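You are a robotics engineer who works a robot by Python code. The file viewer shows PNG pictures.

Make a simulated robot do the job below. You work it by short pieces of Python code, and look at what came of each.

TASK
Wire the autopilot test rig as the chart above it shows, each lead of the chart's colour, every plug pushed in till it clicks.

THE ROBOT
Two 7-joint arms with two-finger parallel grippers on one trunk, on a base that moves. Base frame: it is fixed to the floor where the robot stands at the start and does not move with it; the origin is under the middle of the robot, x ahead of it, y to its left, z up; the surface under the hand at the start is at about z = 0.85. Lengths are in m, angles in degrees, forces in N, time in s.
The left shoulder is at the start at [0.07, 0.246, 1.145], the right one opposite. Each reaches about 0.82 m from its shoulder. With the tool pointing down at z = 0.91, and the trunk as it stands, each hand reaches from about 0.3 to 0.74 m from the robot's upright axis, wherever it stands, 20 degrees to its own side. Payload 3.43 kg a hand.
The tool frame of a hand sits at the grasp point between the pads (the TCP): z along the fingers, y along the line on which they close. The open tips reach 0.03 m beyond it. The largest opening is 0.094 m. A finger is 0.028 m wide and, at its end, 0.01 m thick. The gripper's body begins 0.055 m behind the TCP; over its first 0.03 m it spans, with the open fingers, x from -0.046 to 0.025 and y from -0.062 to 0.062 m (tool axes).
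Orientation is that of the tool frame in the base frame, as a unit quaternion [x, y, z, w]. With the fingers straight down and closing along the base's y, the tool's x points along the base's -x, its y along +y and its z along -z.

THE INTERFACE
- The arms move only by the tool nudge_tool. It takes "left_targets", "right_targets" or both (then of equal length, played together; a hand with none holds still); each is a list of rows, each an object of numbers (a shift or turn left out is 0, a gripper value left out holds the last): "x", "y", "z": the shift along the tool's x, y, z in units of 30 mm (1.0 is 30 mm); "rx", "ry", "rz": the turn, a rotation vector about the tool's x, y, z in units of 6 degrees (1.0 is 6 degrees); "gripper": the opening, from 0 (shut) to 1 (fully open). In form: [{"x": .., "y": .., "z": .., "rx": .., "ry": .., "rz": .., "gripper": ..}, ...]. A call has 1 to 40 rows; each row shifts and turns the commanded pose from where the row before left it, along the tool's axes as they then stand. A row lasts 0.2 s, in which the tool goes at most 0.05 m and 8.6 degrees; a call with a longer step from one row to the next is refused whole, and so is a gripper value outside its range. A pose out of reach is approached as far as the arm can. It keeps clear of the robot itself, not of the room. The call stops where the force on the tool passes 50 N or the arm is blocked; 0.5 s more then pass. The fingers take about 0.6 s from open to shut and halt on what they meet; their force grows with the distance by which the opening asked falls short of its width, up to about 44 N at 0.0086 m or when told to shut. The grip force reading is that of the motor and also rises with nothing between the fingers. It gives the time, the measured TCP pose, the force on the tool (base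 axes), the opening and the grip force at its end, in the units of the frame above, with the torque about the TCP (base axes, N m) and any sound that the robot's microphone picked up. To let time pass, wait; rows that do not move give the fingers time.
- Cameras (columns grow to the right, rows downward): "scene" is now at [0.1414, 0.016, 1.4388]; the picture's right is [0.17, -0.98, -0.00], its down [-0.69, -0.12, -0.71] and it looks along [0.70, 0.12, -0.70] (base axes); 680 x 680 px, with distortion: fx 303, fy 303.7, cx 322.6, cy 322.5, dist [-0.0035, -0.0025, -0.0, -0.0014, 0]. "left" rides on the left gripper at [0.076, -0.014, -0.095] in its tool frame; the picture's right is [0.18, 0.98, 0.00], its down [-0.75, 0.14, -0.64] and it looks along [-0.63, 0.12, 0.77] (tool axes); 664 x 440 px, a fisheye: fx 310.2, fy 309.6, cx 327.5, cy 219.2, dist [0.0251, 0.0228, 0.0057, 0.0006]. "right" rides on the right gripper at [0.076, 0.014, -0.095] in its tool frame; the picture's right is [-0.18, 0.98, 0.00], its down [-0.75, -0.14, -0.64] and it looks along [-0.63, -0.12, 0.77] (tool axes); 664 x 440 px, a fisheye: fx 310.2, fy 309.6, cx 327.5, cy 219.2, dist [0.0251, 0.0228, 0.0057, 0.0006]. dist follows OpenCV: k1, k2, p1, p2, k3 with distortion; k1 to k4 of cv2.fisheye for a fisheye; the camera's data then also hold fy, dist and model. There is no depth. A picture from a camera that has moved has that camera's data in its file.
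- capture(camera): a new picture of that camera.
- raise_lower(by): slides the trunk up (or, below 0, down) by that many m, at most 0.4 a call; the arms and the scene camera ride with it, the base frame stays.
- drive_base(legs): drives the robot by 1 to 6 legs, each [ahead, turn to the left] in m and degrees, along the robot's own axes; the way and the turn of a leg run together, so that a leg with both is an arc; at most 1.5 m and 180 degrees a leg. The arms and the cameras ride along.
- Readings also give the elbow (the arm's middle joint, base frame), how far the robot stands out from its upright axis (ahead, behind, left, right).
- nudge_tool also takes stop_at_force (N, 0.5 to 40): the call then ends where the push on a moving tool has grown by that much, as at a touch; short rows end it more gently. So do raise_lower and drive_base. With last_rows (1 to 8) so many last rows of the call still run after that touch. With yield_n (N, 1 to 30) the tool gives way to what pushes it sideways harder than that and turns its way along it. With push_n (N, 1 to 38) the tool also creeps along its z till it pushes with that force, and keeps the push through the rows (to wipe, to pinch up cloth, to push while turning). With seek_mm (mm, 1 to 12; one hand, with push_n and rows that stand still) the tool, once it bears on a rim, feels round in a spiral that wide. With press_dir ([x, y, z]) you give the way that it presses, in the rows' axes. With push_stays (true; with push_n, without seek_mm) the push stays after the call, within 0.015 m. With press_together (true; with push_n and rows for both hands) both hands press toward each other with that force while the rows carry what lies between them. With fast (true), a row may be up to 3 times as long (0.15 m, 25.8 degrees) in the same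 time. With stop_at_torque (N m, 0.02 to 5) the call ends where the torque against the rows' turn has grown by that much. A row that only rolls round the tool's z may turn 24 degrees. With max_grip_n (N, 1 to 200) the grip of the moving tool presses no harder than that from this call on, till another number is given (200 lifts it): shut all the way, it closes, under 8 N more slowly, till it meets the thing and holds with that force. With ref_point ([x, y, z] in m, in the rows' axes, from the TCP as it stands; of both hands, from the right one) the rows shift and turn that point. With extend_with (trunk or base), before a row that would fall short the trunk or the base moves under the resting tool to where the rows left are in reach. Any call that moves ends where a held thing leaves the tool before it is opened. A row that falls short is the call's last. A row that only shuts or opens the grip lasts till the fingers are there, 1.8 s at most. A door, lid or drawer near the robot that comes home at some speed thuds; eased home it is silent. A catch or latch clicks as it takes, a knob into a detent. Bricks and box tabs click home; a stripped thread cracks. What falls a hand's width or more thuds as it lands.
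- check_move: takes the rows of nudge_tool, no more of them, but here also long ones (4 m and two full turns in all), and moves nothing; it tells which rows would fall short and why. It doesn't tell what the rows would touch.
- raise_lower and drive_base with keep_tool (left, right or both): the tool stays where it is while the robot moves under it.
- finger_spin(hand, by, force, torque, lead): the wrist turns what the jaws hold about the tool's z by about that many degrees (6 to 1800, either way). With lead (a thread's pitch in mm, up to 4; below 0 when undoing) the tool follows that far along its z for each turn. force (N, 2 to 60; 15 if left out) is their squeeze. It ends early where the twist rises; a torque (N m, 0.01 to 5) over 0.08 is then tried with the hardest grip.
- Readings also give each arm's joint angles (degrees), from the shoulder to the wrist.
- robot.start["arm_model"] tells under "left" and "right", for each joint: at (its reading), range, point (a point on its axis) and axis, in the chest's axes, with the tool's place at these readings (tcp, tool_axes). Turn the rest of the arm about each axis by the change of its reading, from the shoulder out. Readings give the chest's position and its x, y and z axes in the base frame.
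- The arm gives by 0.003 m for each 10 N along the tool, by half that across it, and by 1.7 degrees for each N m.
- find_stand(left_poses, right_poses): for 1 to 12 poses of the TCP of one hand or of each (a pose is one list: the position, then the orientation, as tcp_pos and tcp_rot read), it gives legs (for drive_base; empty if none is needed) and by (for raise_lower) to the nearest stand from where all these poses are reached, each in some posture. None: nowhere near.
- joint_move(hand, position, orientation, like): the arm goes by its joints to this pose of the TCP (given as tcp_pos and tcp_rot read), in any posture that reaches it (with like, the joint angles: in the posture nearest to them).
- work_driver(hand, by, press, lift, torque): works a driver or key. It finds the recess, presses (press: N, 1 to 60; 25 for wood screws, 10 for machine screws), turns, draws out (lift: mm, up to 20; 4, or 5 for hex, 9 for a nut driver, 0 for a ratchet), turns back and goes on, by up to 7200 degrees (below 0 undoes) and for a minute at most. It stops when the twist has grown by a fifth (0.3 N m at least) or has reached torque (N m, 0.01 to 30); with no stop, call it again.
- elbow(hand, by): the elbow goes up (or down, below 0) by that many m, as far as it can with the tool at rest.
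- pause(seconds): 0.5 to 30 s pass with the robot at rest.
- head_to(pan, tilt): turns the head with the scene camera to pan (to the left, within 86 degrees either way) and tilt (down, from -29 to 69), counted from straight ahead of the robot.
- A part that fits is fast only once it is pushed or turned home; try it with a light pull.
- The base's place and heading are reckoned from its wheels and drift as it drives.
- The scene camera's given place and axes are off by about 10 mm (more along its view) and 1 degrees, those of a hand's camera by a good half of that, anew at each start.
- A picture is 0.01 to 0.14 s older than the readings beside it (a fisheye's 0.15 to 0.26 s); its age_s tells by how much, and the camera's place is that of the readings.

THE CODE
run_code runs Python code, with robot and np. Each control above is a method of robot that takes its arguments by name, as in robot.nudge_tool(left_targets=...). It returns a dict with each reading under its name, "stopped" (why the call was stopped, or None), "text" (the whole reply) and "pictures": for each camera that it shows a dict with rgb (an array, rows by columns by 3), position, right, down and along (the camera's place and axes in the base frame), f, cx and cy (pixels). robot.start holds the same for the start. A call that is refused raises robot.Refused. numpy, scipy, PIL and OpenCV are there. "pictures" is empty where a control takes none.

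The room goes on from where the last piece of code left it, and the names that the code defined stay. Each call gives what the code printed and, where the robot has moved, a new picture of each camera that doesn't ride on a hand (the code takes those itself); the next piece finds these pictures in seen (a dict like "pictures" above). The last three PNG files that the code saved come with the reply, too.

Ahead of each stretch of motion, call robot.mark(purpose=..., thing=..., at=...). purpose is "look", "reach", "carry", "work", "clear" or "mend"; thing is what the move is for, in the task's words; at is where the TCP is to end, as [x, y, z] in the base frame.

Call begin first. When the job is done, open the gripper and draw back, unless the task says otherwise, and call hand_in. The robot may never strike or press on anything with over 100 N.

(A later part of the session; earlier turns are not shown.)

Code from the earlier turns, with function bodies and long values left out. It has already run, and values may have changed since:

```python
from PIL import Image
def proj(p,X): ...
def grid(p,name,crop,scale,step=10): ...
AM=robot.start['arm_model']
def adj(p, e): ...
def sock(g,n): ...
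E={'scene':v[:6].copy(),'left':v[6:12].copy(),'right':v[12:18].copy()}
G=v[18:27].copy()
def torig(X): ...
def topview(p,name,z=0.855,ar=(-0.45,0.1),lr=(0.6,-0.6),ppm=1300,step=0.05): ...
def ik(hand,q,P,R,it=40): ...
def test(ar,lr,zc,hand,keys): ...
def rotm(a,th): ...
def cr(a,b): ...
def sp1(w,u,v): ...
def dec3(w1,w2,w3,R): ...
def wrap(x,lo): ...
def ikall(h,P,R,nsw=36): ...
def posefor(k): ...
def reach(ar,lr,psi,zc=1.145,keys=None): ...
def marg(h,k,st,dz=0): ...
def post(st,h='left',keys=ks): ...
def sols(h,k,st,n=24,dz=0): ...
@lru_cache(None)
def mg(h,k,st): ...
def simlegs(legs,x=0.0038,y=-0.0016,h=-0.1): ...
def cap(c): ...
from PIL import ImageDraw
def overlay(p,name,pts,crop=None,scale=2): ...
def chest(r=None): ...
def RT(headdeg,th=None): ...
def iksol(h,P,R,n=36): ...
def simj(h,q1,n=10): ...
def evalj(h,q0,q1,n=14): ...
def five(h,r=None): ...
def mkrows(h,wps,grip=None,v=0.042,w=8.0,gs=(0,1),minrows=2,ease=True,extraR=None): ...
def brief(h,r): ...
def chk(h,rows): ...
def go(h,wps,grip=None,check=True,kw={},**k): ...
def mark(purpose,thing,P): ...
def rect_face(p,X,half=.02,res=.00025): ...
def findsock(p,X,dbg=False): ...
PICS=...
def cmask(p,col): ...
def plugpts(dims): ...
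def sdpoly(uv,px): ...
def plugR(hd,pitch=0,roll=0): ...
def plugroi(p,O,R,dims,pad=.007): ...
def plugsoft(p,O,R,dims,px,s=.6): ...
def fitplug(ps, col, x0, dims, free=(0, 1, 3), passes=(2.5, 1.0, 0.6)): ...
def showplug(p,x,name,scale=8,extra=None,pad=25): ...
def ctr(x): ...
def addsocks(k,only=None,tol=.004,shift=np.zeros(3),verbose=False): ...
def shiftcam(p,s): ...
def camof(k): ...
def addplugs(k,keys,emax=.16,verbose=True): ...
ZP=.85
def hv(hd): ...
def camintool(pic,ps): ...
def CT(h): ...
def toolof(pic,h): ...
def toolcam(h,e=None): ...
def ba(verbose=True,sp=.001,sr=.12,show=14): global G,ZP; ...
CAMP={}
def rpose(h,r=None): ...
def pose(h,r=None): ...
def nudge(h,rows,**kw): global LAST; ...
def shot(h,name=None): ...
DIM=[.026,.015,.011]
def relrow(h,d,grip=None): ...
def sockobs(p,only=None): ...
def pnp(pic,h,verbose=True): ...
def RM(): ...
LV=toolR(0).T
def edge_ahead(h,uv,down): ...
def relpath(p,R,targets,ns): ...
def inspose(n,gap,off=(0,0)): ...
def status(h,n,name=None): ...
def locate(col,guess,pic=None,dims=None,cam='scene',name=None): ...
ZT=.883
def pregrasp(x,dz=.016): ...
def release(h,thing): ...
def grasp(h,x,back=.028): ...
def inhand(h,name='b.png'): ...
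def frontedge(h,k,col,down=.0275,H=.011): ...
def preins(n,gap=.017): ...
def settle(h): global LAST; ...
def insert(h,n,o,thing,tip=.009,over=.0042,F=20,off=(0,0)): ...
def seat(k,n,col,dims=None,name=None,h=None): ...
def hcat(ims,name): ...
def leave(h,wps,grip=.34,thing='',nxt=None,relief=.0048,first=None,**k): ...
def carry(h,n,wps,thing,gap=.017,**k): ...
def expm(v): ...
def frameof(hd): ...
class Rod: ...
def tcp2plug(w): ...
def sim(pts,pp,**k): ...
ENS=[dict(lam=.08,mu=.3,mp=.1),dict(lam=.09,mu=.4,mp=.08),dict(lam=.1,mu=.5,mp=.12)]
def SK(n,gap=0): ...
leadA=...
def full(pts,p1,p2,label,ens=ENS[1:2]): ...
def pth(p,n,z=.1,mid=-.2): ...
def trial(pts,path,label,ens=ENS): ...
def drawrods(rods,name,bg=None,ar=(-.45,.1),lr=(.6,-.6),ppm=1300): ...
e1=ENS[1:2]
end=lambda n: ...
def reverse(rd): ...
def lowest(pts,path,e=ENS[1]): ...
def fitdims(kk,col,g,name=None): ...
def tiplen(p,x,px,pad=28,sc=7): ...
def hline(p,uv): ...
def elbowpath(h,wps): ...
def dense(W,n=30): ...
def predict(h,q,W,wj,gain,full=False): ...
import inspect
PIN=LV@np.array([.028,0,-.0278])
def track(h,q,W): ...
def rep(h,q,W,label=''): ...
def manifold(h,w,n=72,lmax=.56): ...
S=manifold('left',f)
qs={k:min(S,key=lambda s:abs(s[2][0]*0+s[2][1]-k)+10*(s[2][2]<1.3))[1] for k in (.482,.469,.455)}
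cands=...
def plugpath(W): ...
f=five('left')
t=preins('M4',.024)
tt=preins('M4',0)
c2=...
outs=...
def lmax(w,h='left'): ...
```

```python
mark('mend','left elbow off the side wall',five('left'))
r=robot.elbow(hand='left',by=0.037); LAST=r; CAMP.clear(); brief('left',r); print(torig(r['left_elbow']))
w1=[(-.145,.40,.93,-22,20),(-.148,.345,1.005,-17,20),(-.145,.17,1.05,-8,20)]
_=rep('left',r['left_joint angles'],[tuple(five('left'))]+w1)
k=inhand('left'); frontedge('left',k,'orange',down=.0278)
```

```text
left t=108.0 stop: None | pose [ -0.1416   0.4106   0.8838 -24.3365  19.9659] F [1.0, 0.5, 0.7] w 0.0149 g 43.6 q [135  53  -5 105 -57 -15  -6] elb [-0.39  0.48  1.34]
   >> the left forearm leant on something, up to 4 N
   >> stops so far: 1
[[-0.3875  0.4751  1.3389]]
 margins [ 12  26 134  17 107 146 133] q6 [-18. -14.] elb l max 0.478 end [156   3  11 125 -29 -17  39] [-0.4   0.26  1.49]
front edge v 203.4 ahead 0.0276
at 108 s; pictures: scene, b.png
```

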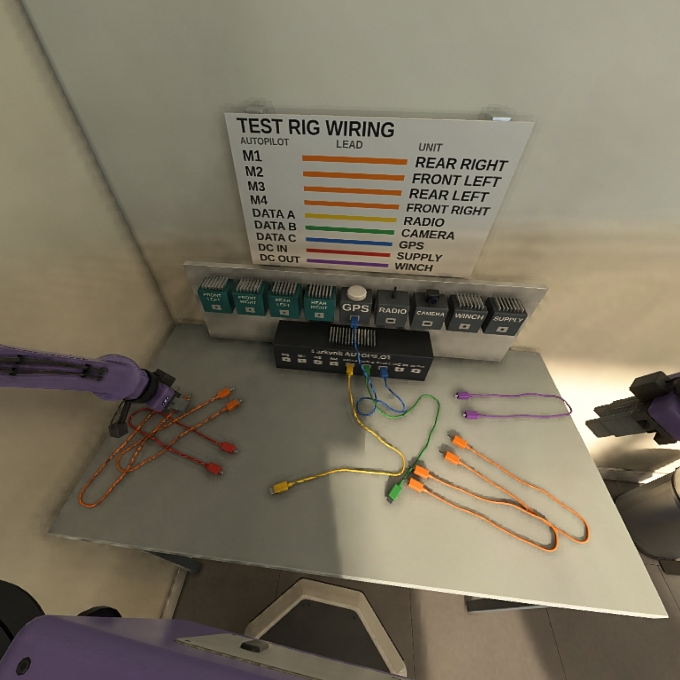

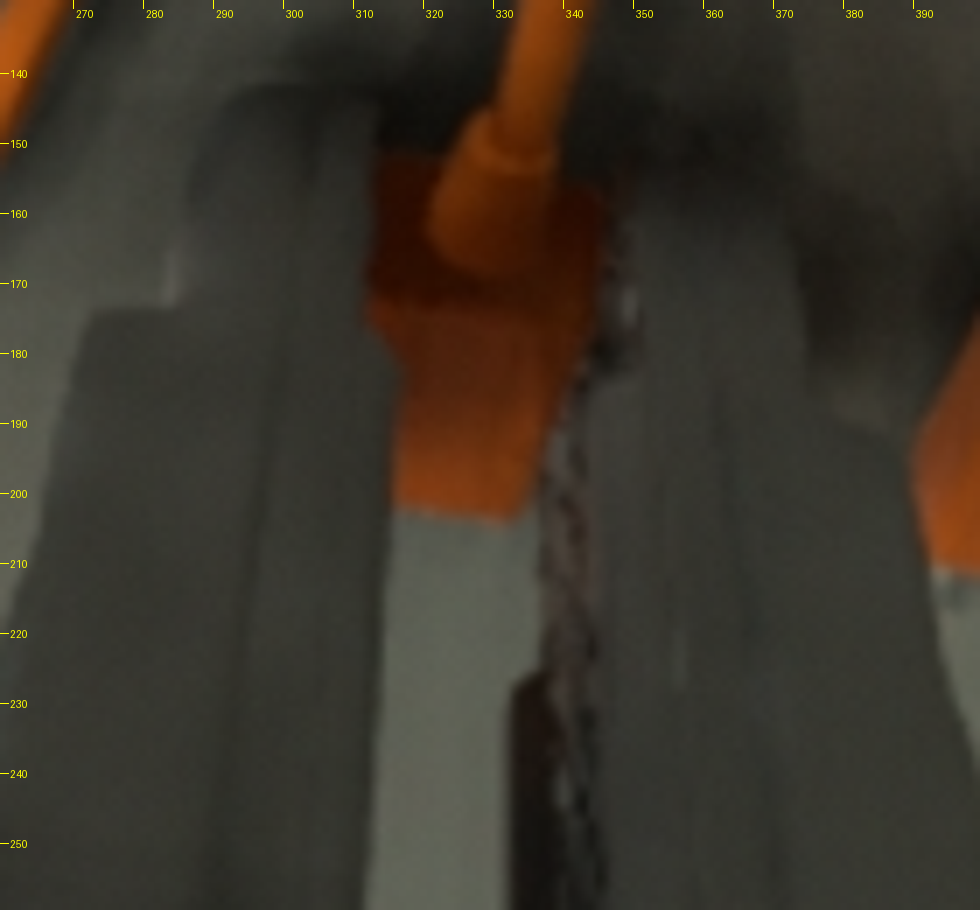

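```python
mark('carry','orange lead, first plug to M4',preins('M4',0))
r=go('left',w1)
if r['stopped'] is None and 'leant' not in r['text']:
    o=carry('left','M4',[(-.135,.10,1.03,-3,20),(-.11,.055,.965,0,20)],'orange lead, first plug to M4',gap=.024)
```

```text
cam-cmd [-0.7 -0.  -1. ] [-0.09  0.3  -0.06] read-cam [-0.7 -0.3  1.1]
left t=110.5 stop: None | pose [-0.1457  0.17    1.049  -8.059  19.7178] F [0.6, 0.1, 0.0] w 0.0149 g 43.8 q [157   3  11 125 -27 -18  37] elb [-0.41  0.25  1.49]
   >> left joints allow a turn about the tool's z of: [260.0, -170.0]
   >> stops so far: 1
   cam-cmd [ 1.8 -0.5 -0.7] [ 0.35 -0.31  0.01] read-cam [-0.  -0.8  2.1]
left t=113.7 stop: None | pose [-0.0502  0.0415  0.9201  0.0126 20.3138] F [-0.6, -1.2, -0.5] w 0.0149 g 44.3 q [118  -6  24  85 -55 -32  82] elb [-0.28  0.19  1.35]
   >> left joints allow a turn about the tool's z of: [260.0, -90.0]
   >> stops so far: 1
pnp ['M1', 'M2', 'DCIN', 'DCOUT', 'FL'] res 0.12 corr [-0.   0.4 -0.3] [ 0.1  -0.13 -0.11]
L43 plug front - socket mm [-22.23  -0.77  -0.29] tip [-0.78 -0.25] rot [ 0.18 -0.25 -0.05]
at 114 s; pictures: scene, a.png, b.png
```

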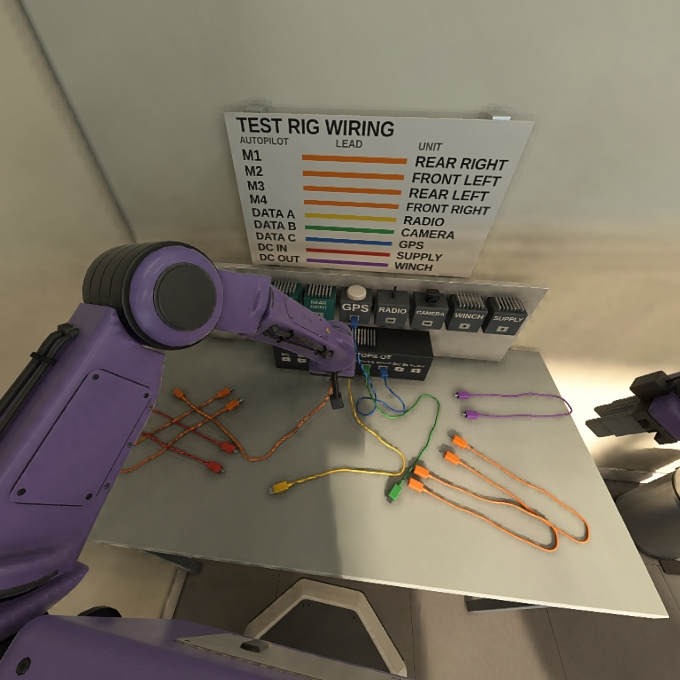

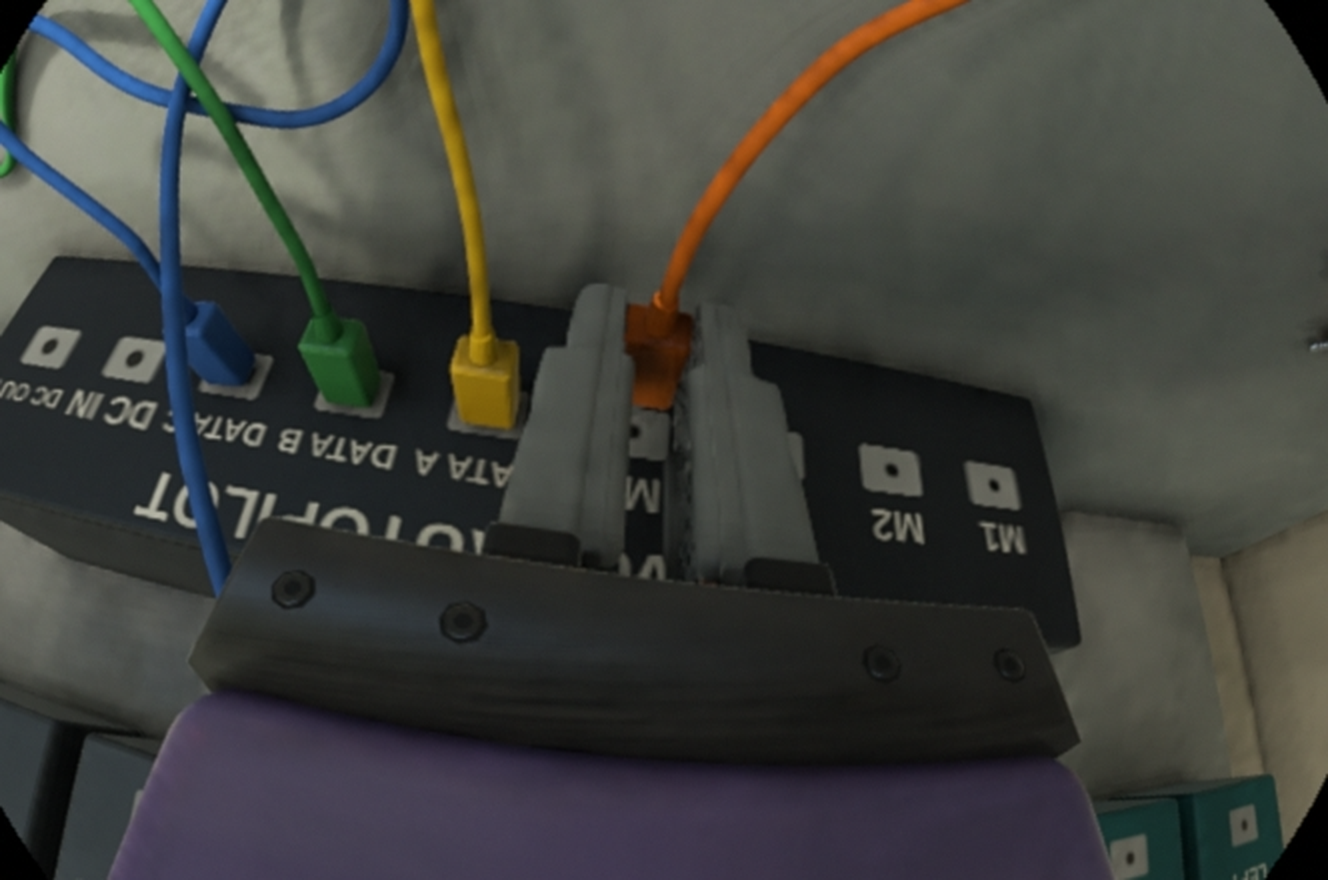

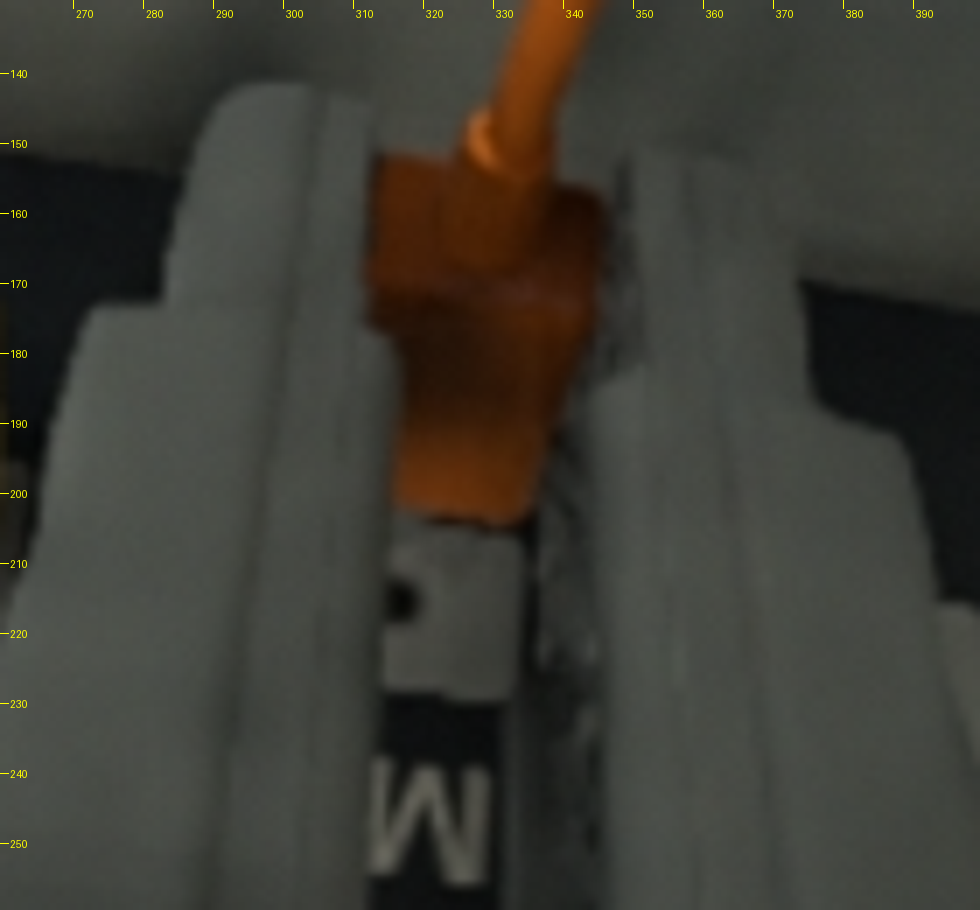

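```python
tc=toolcam('left'); print(DIM)
for hh in (.0055,.006):
  for s in (-1,1): print('front top',hh,s,np.round(proj(tc,PIN+LV@[-.0004,s*.0075,hh]),1),'rear top',np.round(proj(tc,PIN+LV@[-.0264,s*.0075,hh]),1),'rear bottom',np.round(proj(tc,PIN+LV@[-.0264,s*.0075,-hh]),1))
settle('left'); k=shot('left'); p,R,pc=pnp(PICS[k][0],'left'); print('M4',proj(pc,sock(G,'M4')))
grid(PICS[k][0],'b.png',(295,140,365,240),12,5)
o=status('left','M4')
```

```text
[0.026, 0.015, 0.011]
front top 0.0055 -1 [[304.5 200. ]] rear top [[311.1 168.5]] rear bottom [[313.6 150.2]]
front top 0.0055 1 [[333.4 204.5]] rear top [[344.5 174. ]] rear bottom [[345.4 155.7]]
front top 0.006 -1 [[304.4 200.8]] rear top [[311.  169.4]] rear bottom [[313.7 149.4]]
front top 0.006 1 [[333.3 205.3]] rear top [[344.4 174.9]] rear bottom [[345.5 154.9]]
pnp ['M1', 'M2', 'DCIN', 'DCOUT', 'FL'] res 0.14 corr [ 0.2  0.3 -0. ] [ 0.11 -0.14 -0.1 ]
M4 [[314.8381 215.5068]]
pnp ['M1', 'M2', 'DCIN', 'DCOUT', 'FL'] res 0.14 corr [ 0.2  0.3 -0. ] [ 0.12 -0.14 -0.1 ]
L45 plug front - socket mm [-22.18  -0.5   -0.45] tip [-0.51 -0.41] rot [ 0.19 -0.22 -0.07]
at 114 s; pictures: scene, b.png
```

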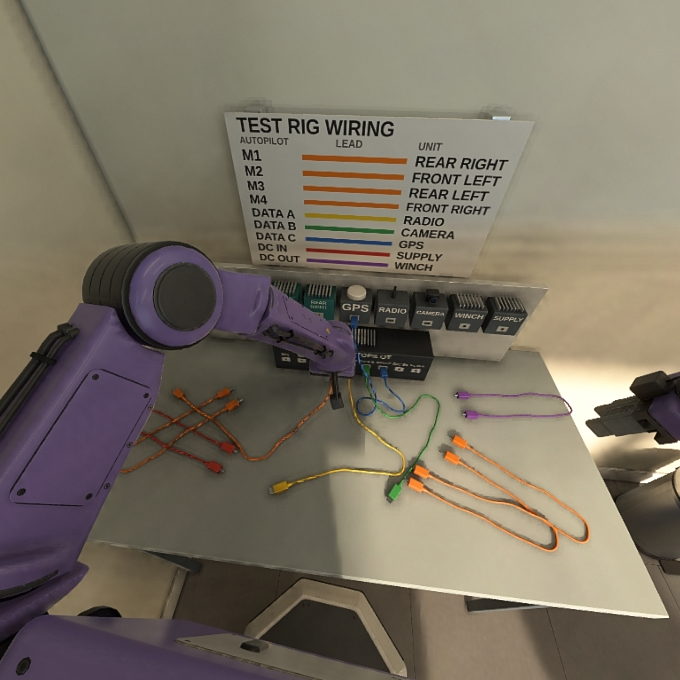

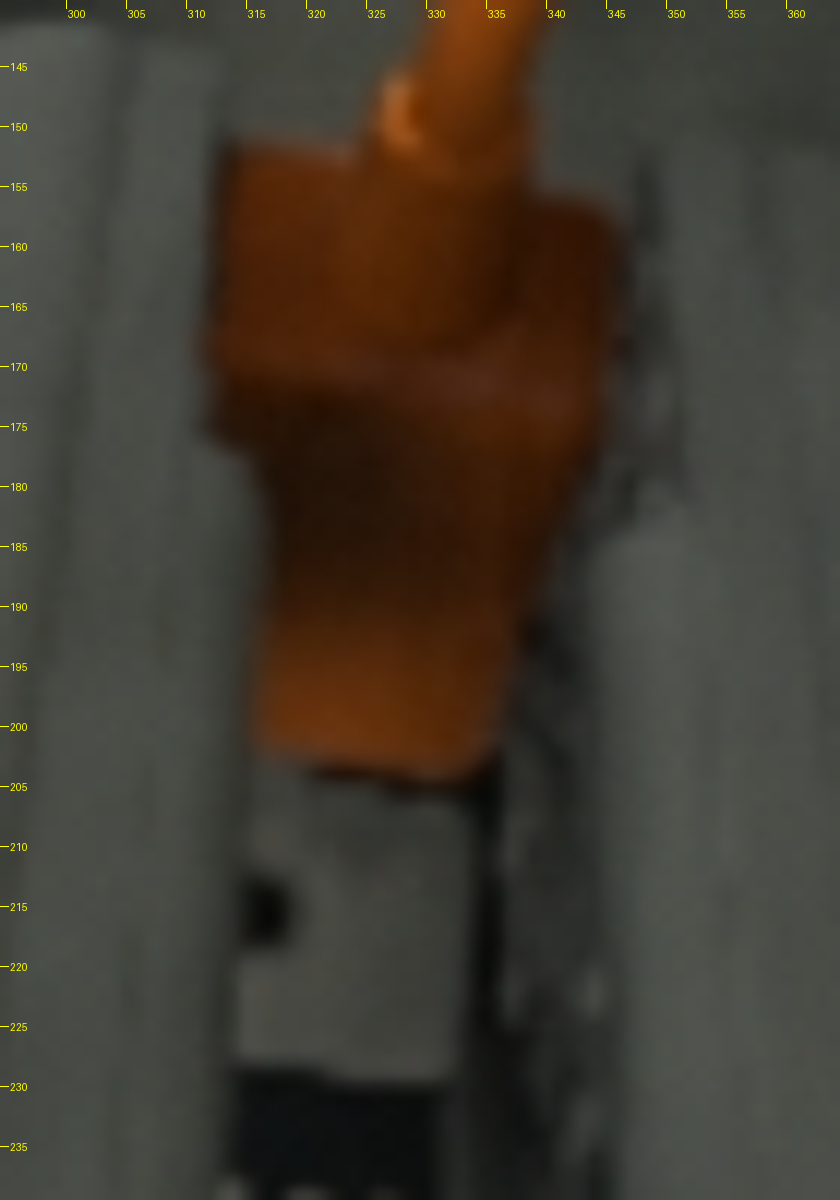

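```python
o=insert('left','M4',o,'orange plug into M4',tip=.015)
```

```text
cam-cmd [-8.4  0.4  0.9] [-0.06  0.58  0.1 ] read-cam [ 0.5 -2.2  0.1]
left t=117.8 stop: None | pose [-0.0322  0.0425  0.9217  0.1732 19.5079] F [-12.7, -0.5, 2.7] w 0.0149 g 43.5 q [114  -4  26  79 -52 -36  77] elb [-0.28  0.2   1.33]
   >> left joints allow a turn about the tool's z of: [260.0, -120.0]
   >> stops so far: 1
pnp ['M1', 'M2', 'DCOUT', 'FR'] res 0.31 corr [-1.7  0.7 -0.4] [ 0.25  0.05 -0.07]
L46 plug front - socket mm [-4.65 -0.94  0.95] tip [-0.9   0.84] rot [0.03 0.74 0.23]
at 118 s; pictures: scene, b.png
```

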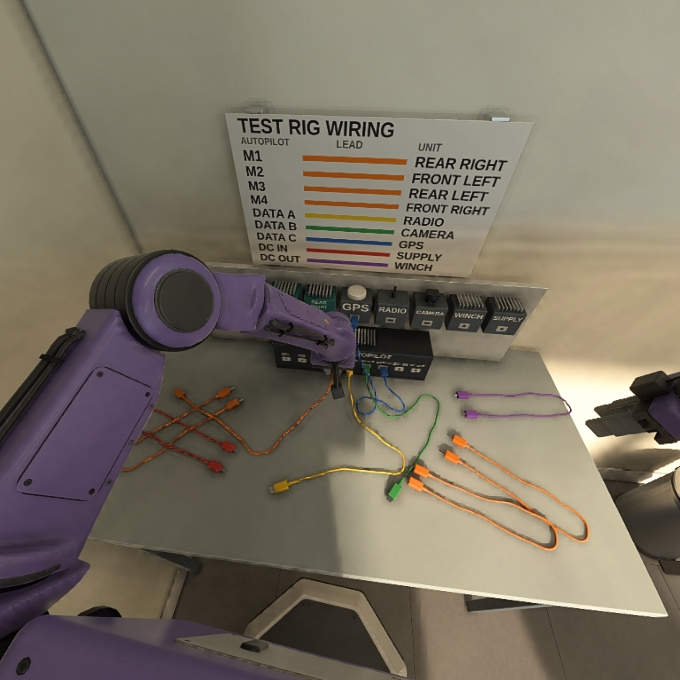

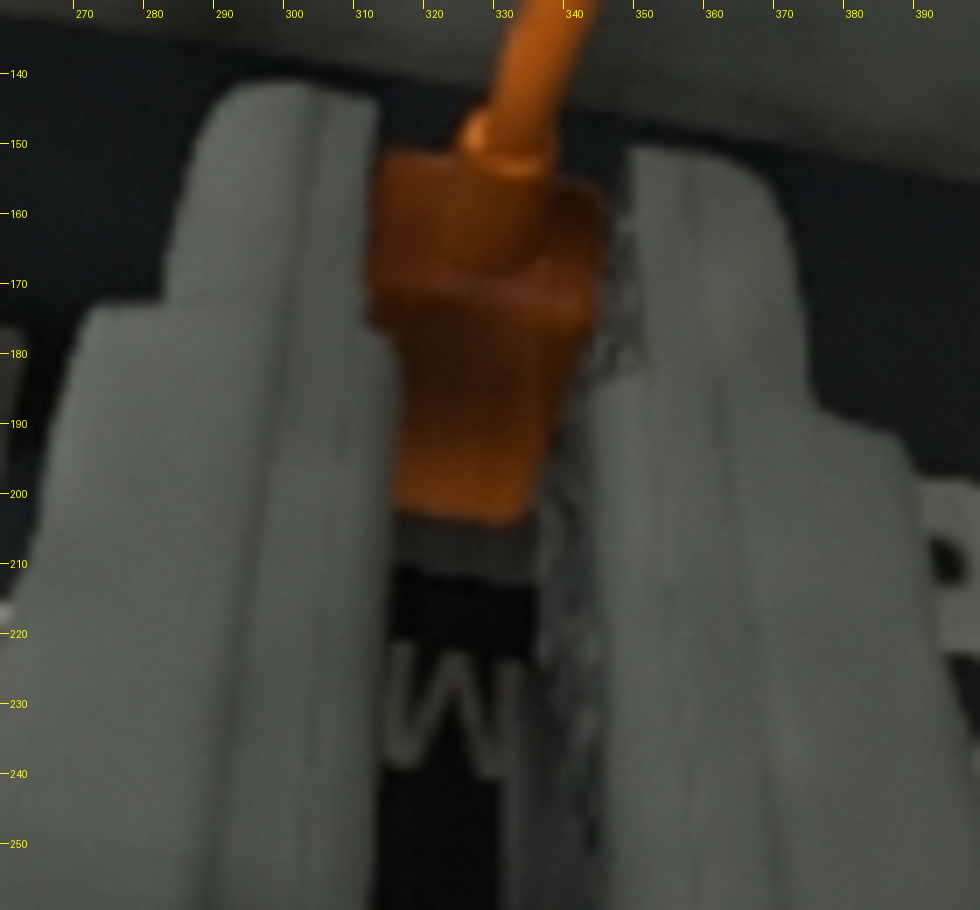

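```python
rows=[relrow('left',(.0012,0,0))]*4+[{'x':0.},{'x':0.}]
r=nudge('left',rows,stop_at_force=12); brief('left',r); o=status('left','M4'); grid(PICS[o[3]][0],'b.png',(260,130,400,260),7,10)
```

```text
   cam-cmd [-0.7 -0.3 -0.2] [-0.1   0.14  0.09] read-cam [ 0.4 -1.3 -0.6]
left t=119.2 stop: None | pose [-0.0281  0.0421  0.9215  0.2661 19.369 ] F [-15.2, -0.9, 1.7] w 0.0149 g 44.6 q [113  -4  26  78 -51 -37  76] elb [-0.27  0.2   1.33]
   >> left joints allow a turn about the tool's z of: [260.0, -120.0]
   >> heard: snap
   >> stops so far: 1
pnp ['M1', 'M2'] res 0.03 corr [-0.3 -0.4  0.1] [ 0.01 -0.01 -0.02]
L47 plug front - socket mm [-0.43 -0.05 -0.01] tip [-0.   -0.11] rot [-0.02  0.64  0.27]
at 119 s; pictures: scene, b.png
```

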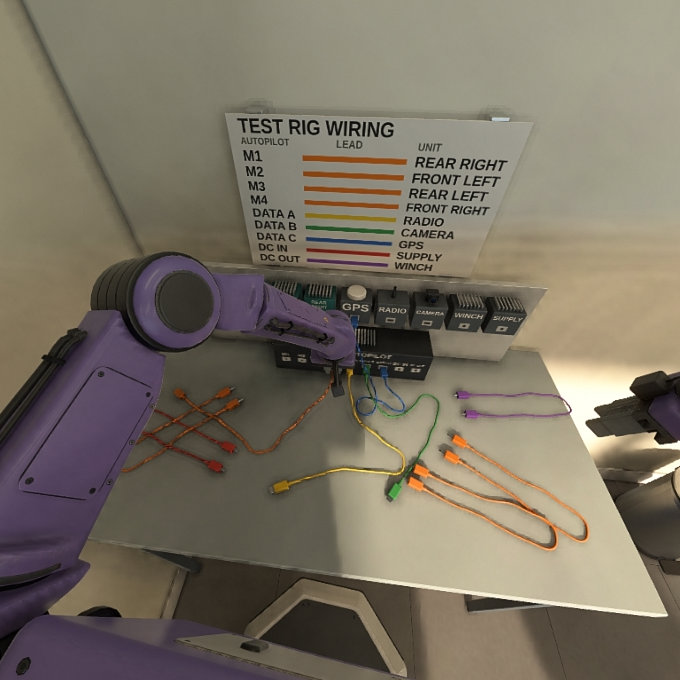

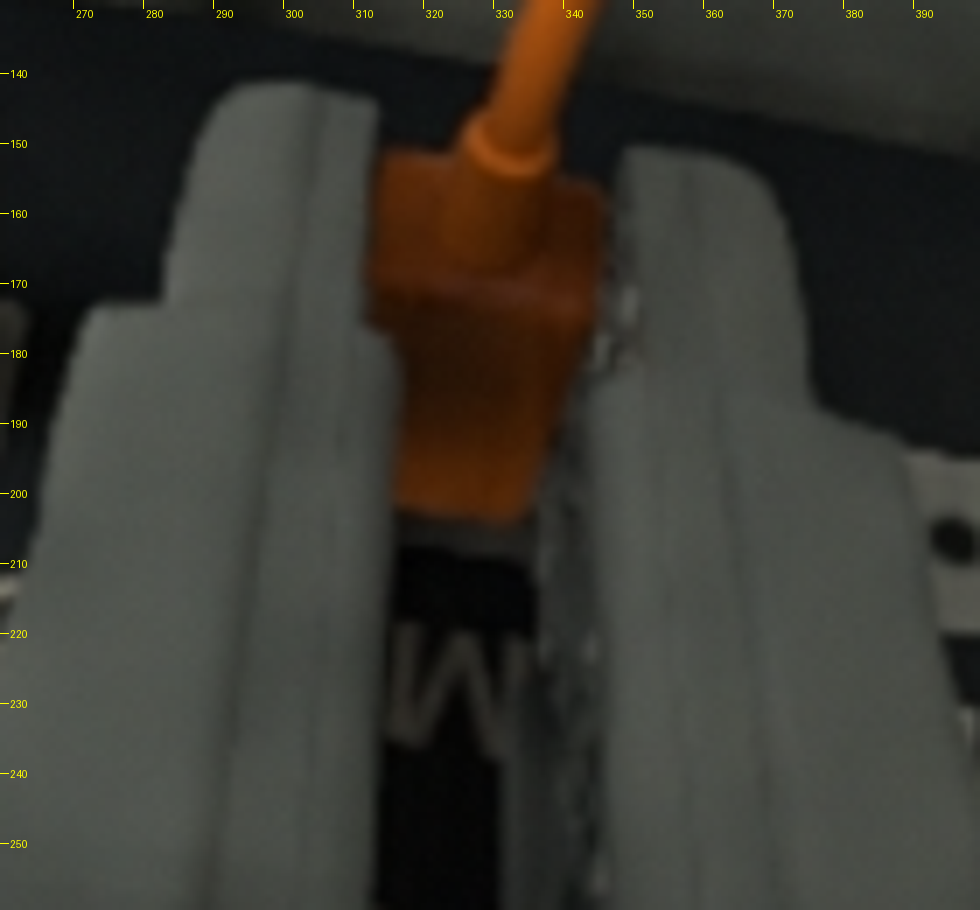

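```python
sc=cap('scene'); topview(adj(sc,E['scene']),'a.png',ZP,(-.42,.05),(.6,-.05),2000)
xA2=locate('orange',(-.12,.45,50),sc,name='b.png')
xO1=locate('orange',(-.117,.272,-48),sc); xO2=locate('orange',(-.086,.304,-48),sc)
```

```text
plug orange [-0.1047  0.4353] head 60.9 err 0.20
plug orange [-0.116   0.2716] head -45.3 err 0.27
plug orange [-0.0856  0.3024] head -45.6 err 0.28
at 119 s; pictures: a.png, b.png
```

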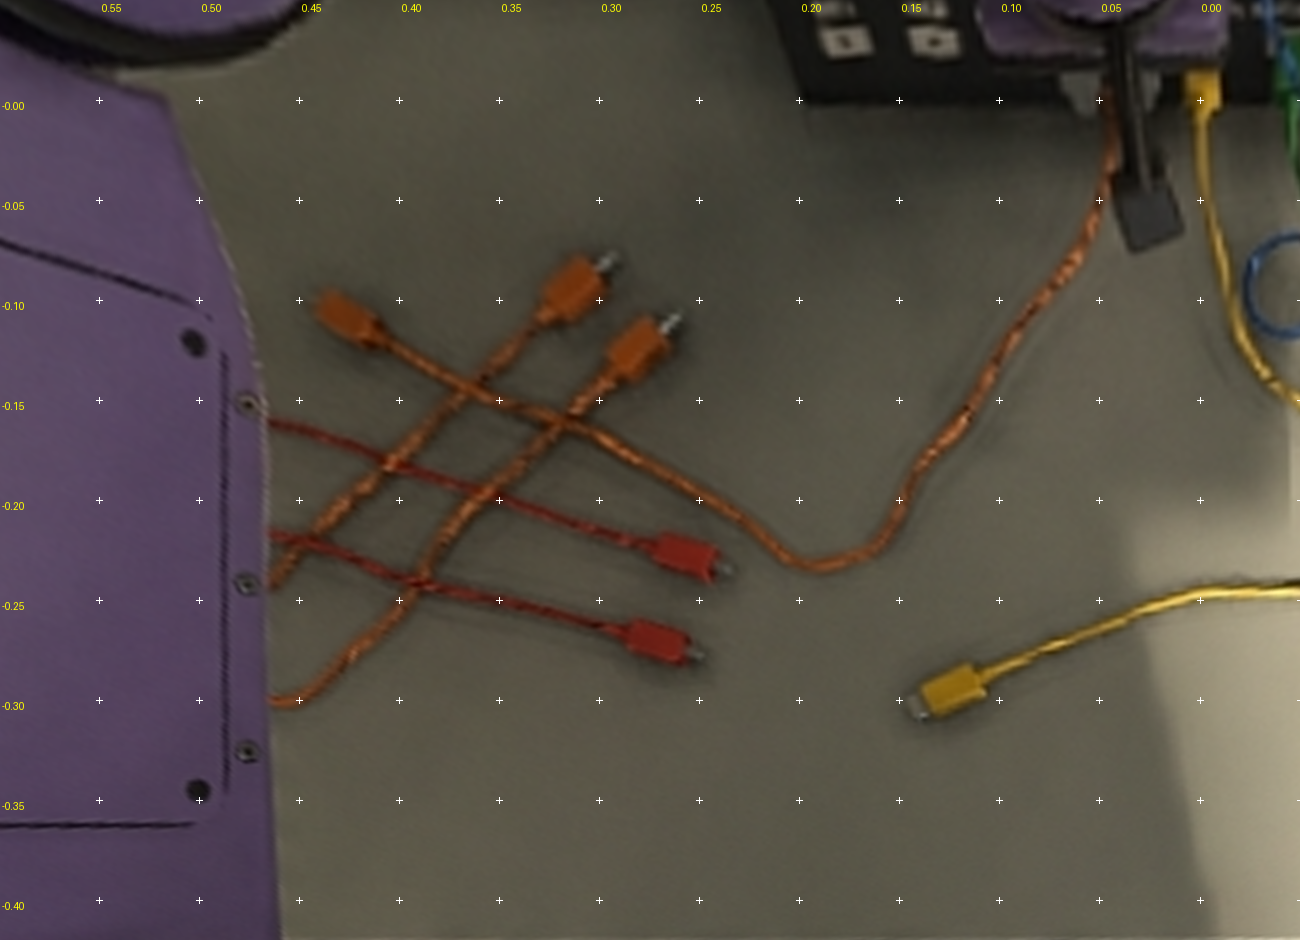

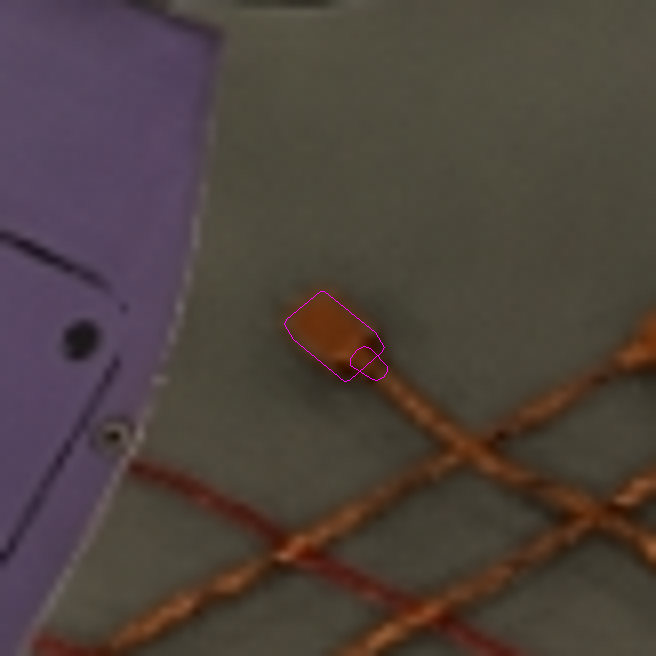

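```python
h='left'; f=five(h); q0=LAST['left_joint angles']; pg=pregrasp(xA2); g=pg[:2]+(ZT,)+pg[3:]
first=(f[0]-.016,f[1],f[2]+.036,f[3],f[4])
for mid in ([(-.085,.12,.985,8,20),(-.11,.30,.965,42,20),(pg[0],pg[1]-.012,.925,59,20)],):
    Q,el=rep(h,q0,[tuple(f),first]+mid+[pg,g],'reach'); print(np.round(Q[::6]).astype(int))
    tF=preins('FR',.024); print(np.round(tF,3))
    wF=[(g[0],g[1]-.008,.93,58,20),(-.10,.345,1.01,30,20),(-.065,.265,1.055,3,20)]
    Q2,el=rep(h,Q[-1],[g]+wF+[tF,preins('FR',0)],'carry'); print(np.round(Q2[::6]).astype(int))
print(lmax(g),lmax(pg))
```

```text
reach margins [ 31  19 120  32 109 126  66] q6 [-38. -15.] elb l max 0.307 end [122  12 -12 100 -51 -15 106] [-0.29  0.3   1.36]
[[113  -4  26  78 -51 -37  76]
 [133   1  21 102 -54 -31  85]
 [139   3   8 111 -55 -24  95]
 [136   8  -5 110 -51 -21 102]
 [122  12 -12 100 -51 -15 106]]
[-0.017  0.252  1.057  0.    20.   ]
carry margins [ 21  35 124  32 108 116  66] q6 [-48. -15.] elb l max 0.379 end [132  28  23  88 -45 -48  48] [-0.33  0.37  1.39]
[[122  12 -12 100 -51 -15 106]
 [140  16  -8 110 -53 -24  94]
 [148  24   1 112 -56 -32  74]
 [144  30  15 105 -51 -41  56]]
0.51 0.512
at 119 s; pictures: none, as the robot has not moved
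```

```python
r=leave('left',[(-.085,.12,.985,8,20),(-.11,.30,.965,42,20),(pg[0],pg[1]-.012,.925,59,20),pg],grip=.34,thing='orange plug in M4',nxt='orange lead, second plug',relief=.006)
k=shot('left','a.png'); xA2=locate('orange',(xA2[0],xA2[1],xA2[3]),PICS[k][0],cam='left',name='b.png')
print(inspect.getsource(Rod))
```

```text
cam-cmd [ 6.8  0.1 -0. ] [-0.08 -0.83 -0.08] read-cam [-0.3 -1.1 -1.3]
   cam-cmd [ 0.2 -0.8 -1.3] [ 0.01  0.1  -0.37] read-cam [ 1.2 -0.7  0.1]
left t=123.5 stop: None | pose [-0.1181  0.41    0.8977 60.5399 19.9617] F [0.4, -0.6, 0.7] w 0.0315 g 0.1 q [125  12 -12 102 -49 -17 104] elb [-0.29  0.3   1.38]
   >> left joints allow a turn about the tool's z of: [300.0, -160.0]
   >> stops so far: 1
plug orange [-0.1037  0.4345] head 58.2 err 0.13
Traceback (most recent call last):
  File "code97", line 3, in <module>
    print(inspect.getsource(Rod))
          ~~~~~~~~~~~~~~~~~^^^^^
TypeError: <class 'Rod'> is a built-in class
at 123 s; pictures: scene, a.png, b.png
```

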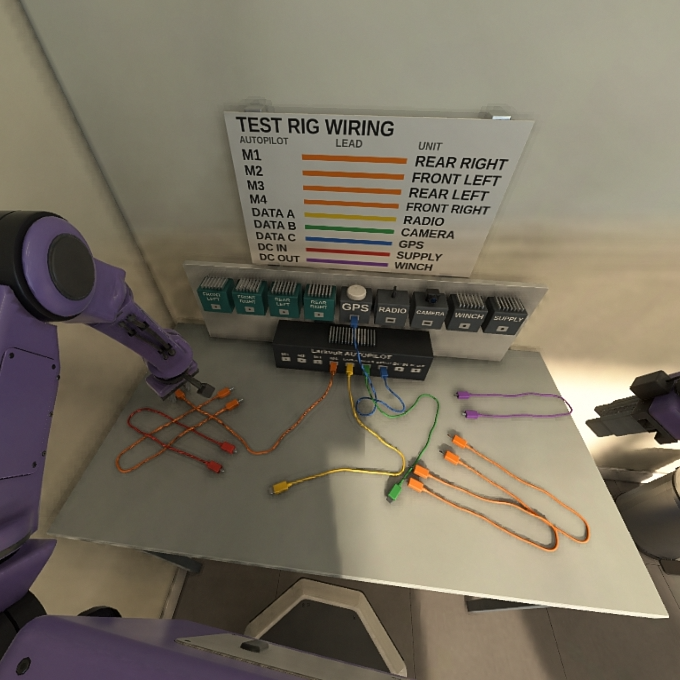

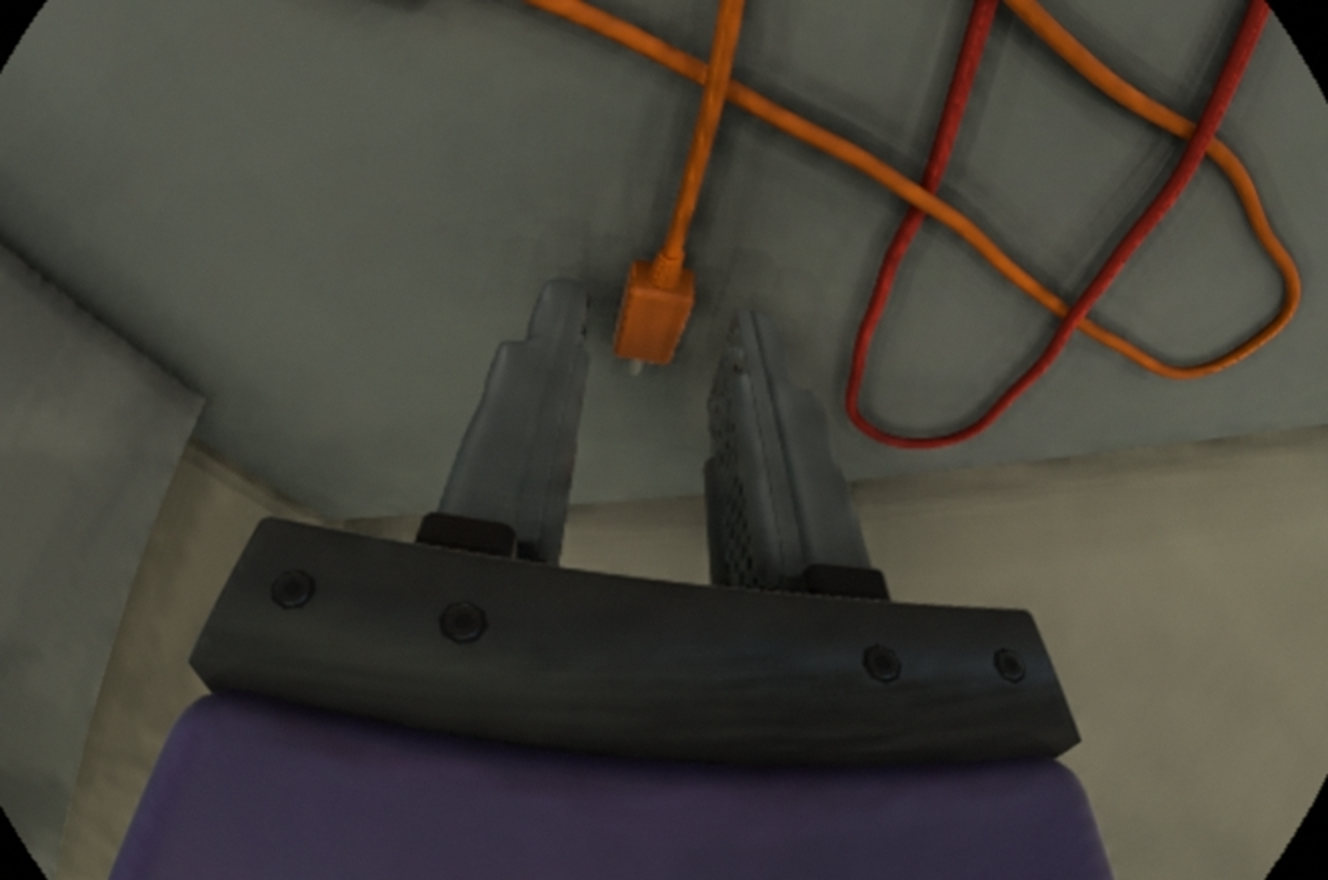

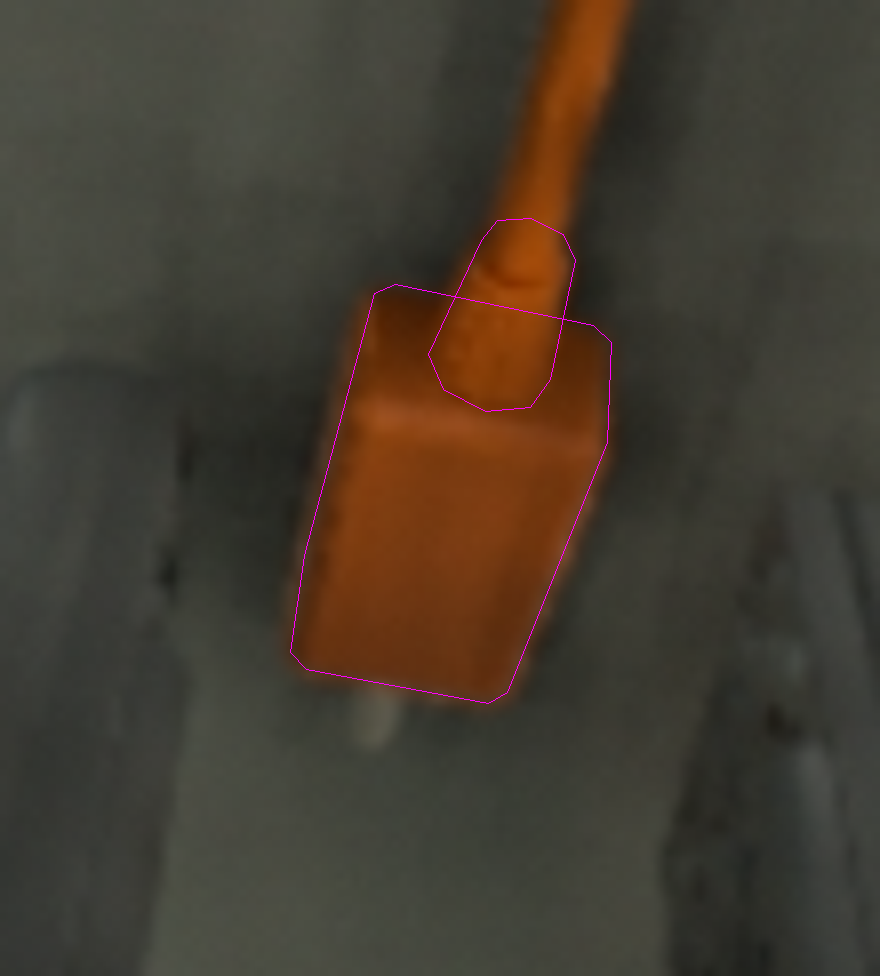

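```python
r=grasp('left',xA2); k=inhand('left'); ah=frontedge('left',k,'orange',down=.0278)
print([n for n in dir(Rod) if not n.startswith('_')])
```

```text
cam-cmd [2.1 2.3 4.8] [-0.    0.    0.09] read-cam [-0.9 -1.4  0.9]
left t=126.8 stop: None | pose [-0.1164  0.413   0.8822 58.2498 19.9976] F [-0.8, 0.5, 1.4] w 0.0147 g 44.3 q [123  12 -12 101 -53 -14 104] elb [-0.29  0.3   1.36]
   >> left joints allow a turn about the tool's z of: [300.0, -170.0]
   >> a touch in row 10; it went on from row 11
   >> stops so far: 1
front edge v 203.8 ahead 0.0280
['ext', 'fk', 'free', 'line', 'run', 'step']
at 127 s; pictures: scene, b.png
```

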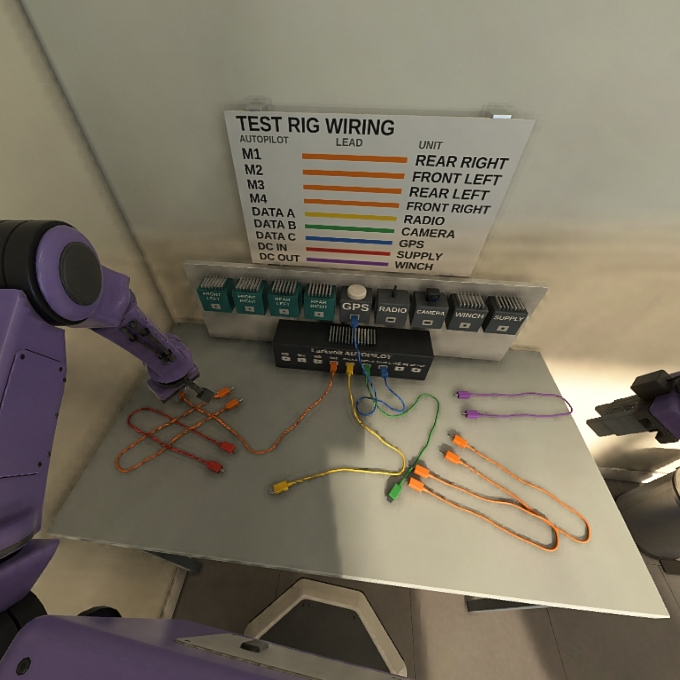

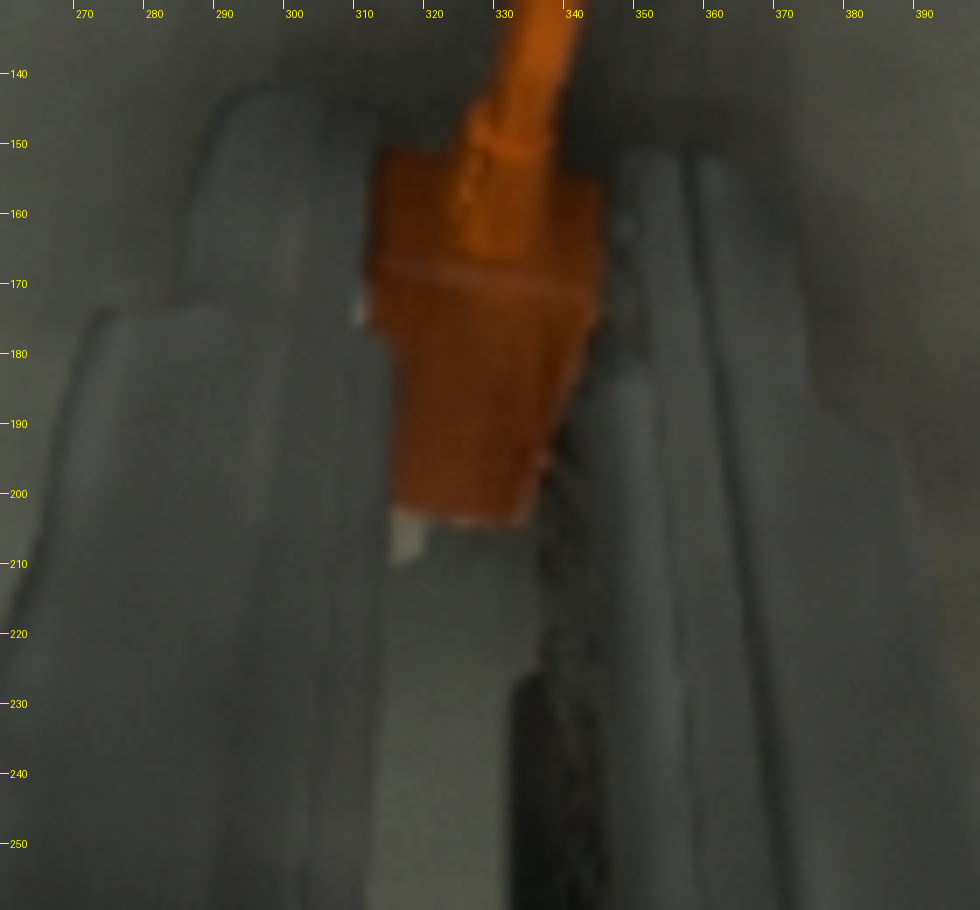

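```python
tc=toolcam('left'); PIN=LV@np.array([ah+.0004,0,-.0278])
for L in (.010,.012,.015,.018): print(L,np.round(proj(tc,PIN+LV@[L,0,0]),1),np.round(proj(tc,PIN+LV@[L,0,.002]),1))
for hh in (.0055,):
  for s in (-1,1): print('front top',np.round(proj(tc,PIN+LV@[-.0004,s*.0075,hh]),1),'rear top',np.round(proj(tc,PIN+LV@[-.0264,s*.0075,hh]),1),'rear bottom',np.round(proj(tc,PIN+LV@[-.0264,s*.0075,-hh]),1))
print(list(PICS)[-14:])
def side(keys,box=(295,135,365,225),s=7,name='a.png',gain=1.6):
    ims=[Image.fromarray(np.clip(PICS[k][0]['rgb'].astype(float)*gain,0,255).astype(np.uint8)).crop(box).resize(((box[2]-box[0])*s,(box[3]-box[1])*s),Image.BICUBIC) for k in keys]
    W=Image.new('RGB',(sum(i.width for i in ims),ims[0].height)); x=0
    for i in ims: W.paste(i,(x,0)); x+=i.width
    d=ImageDraw.Draw(W)
    for v in range(box[1]+5,box[3],10):
        d.text((0,(v+.5-box[1])*s-5),str(v),fill=(255,255,0))
        for xx in range(20,W.width,40): d.point((xx,(v+.5-box[1])*s),fill=(255,255,255))
    W.save(name)
side(['L42','L45',k])
```

```text
0.01 [[316.9 204.3]] [[316.6 207.4]]
0.012 [[316.4 206.2]] [[316.1 209.2]]
0.015 [[315.6 208.9]] [[315.3 211.9]]
0.018 [[314.9 211.6]] [[314.6 214.6]]
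front top [[304.4 200.5]] rear top [[311.  169.1]] rear bottom [[313.4 150.8]]
front top [[333.2 204.9]] rear top [[344.3 174.6]] rear bottom [[345.2 156.2]]
['R36', 'L37', 'L38', 'L39', 'L40', 'L41', 'L42', 'L43', 'L44', 'L45', 'L46', 'L47', 'L48', 'L49']
at 127 s; pictures: a.png
```

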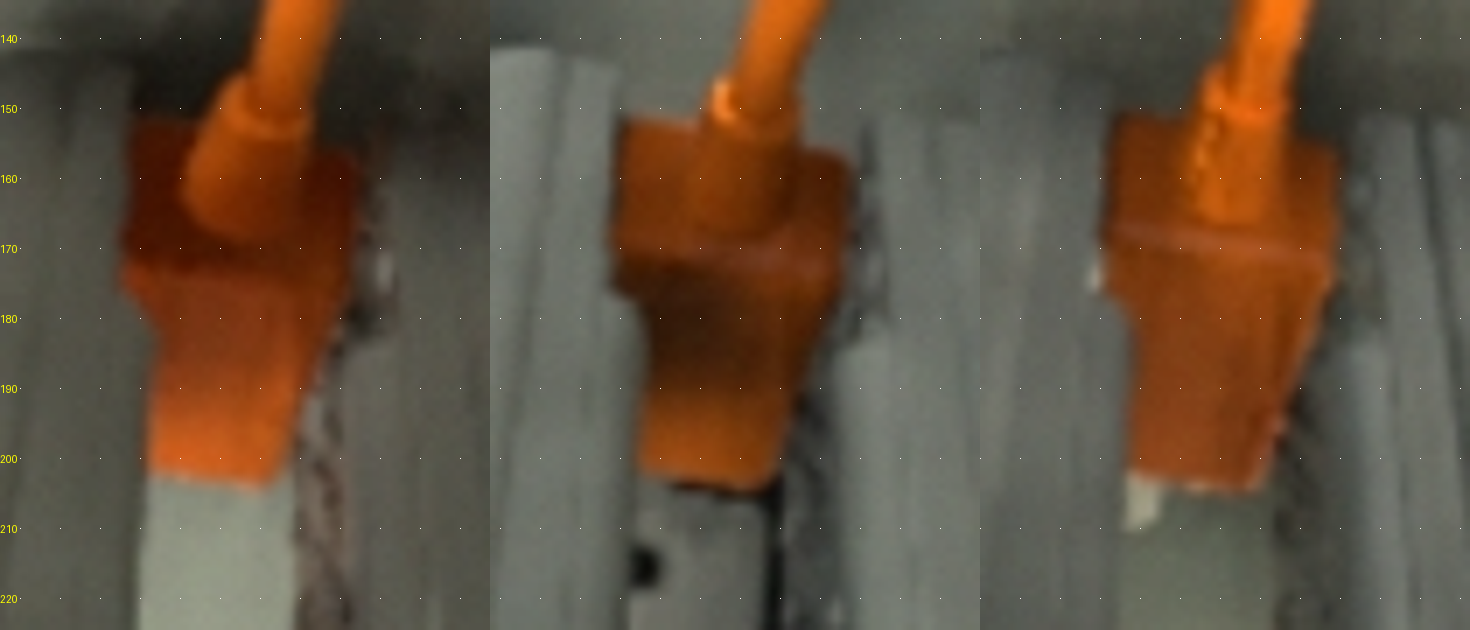

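```python
def safe(h,wps,label=''):
    Q,el=rep(h,LAST[h+'_joint angles'],[tuple(five(h))]+list(wps),label); rg=np.array(AM[h]['range'])
    return np.minimum(Q-rg[:,0],rg[:,1]-Q).min()>10 and (h=='right' or el[:,1].max()<.47)
f=five('left'); wF=[(f[0],f[1]-.008,.93,56,20),(-.10,.345,1.01,30,20),(-.065,.265,1.055,3,20)]
assert safe('left',wF+[preins('FR',.024)])
o=carry('left','FR',wF,'orange lead from M4, second plug to FRONT RIGHT',gap=.024)
```

```text
margins [ 20  35 127  31 108 119  68] q6 [-45. -14.] elb l max 0.380 end [138  29  20  96 -47 -45  51] [-0.34  0.37  1.41]
   cam-cmd [-0.6 -0.7  0.7] [ 0.03  0.1  -0.15] read-cam [-0.1 -1.4 -0.3]
left t=129.9 stop: None | pose [-0.0178  0.2513  1.0576 -0.1528 19.9043] F [-1.2, -0.1, -0.5] w 0.0147 g 44.1 q [138  28  19  96 -46 -44  50] elb [-0.34  0.37  1.41]
   >> left joints allow a turn about the tool's z of: [240.0, -190.0]
   >> stops so far: 1
pnp ['M1', 'M2', 'M3', 'FL', 'RL', 'RR'] res 0.19 corr [-0.1 -0.4  0.8] [ 0.13 -0.09  0.01]
L50 plug front - socket mm [-24.26  -1.13  -0.39] tip [-1.17 -0.42] rot [-0.03  0.21 -0.24]
at 130 s; pictures: scene, a.png, b.png
```

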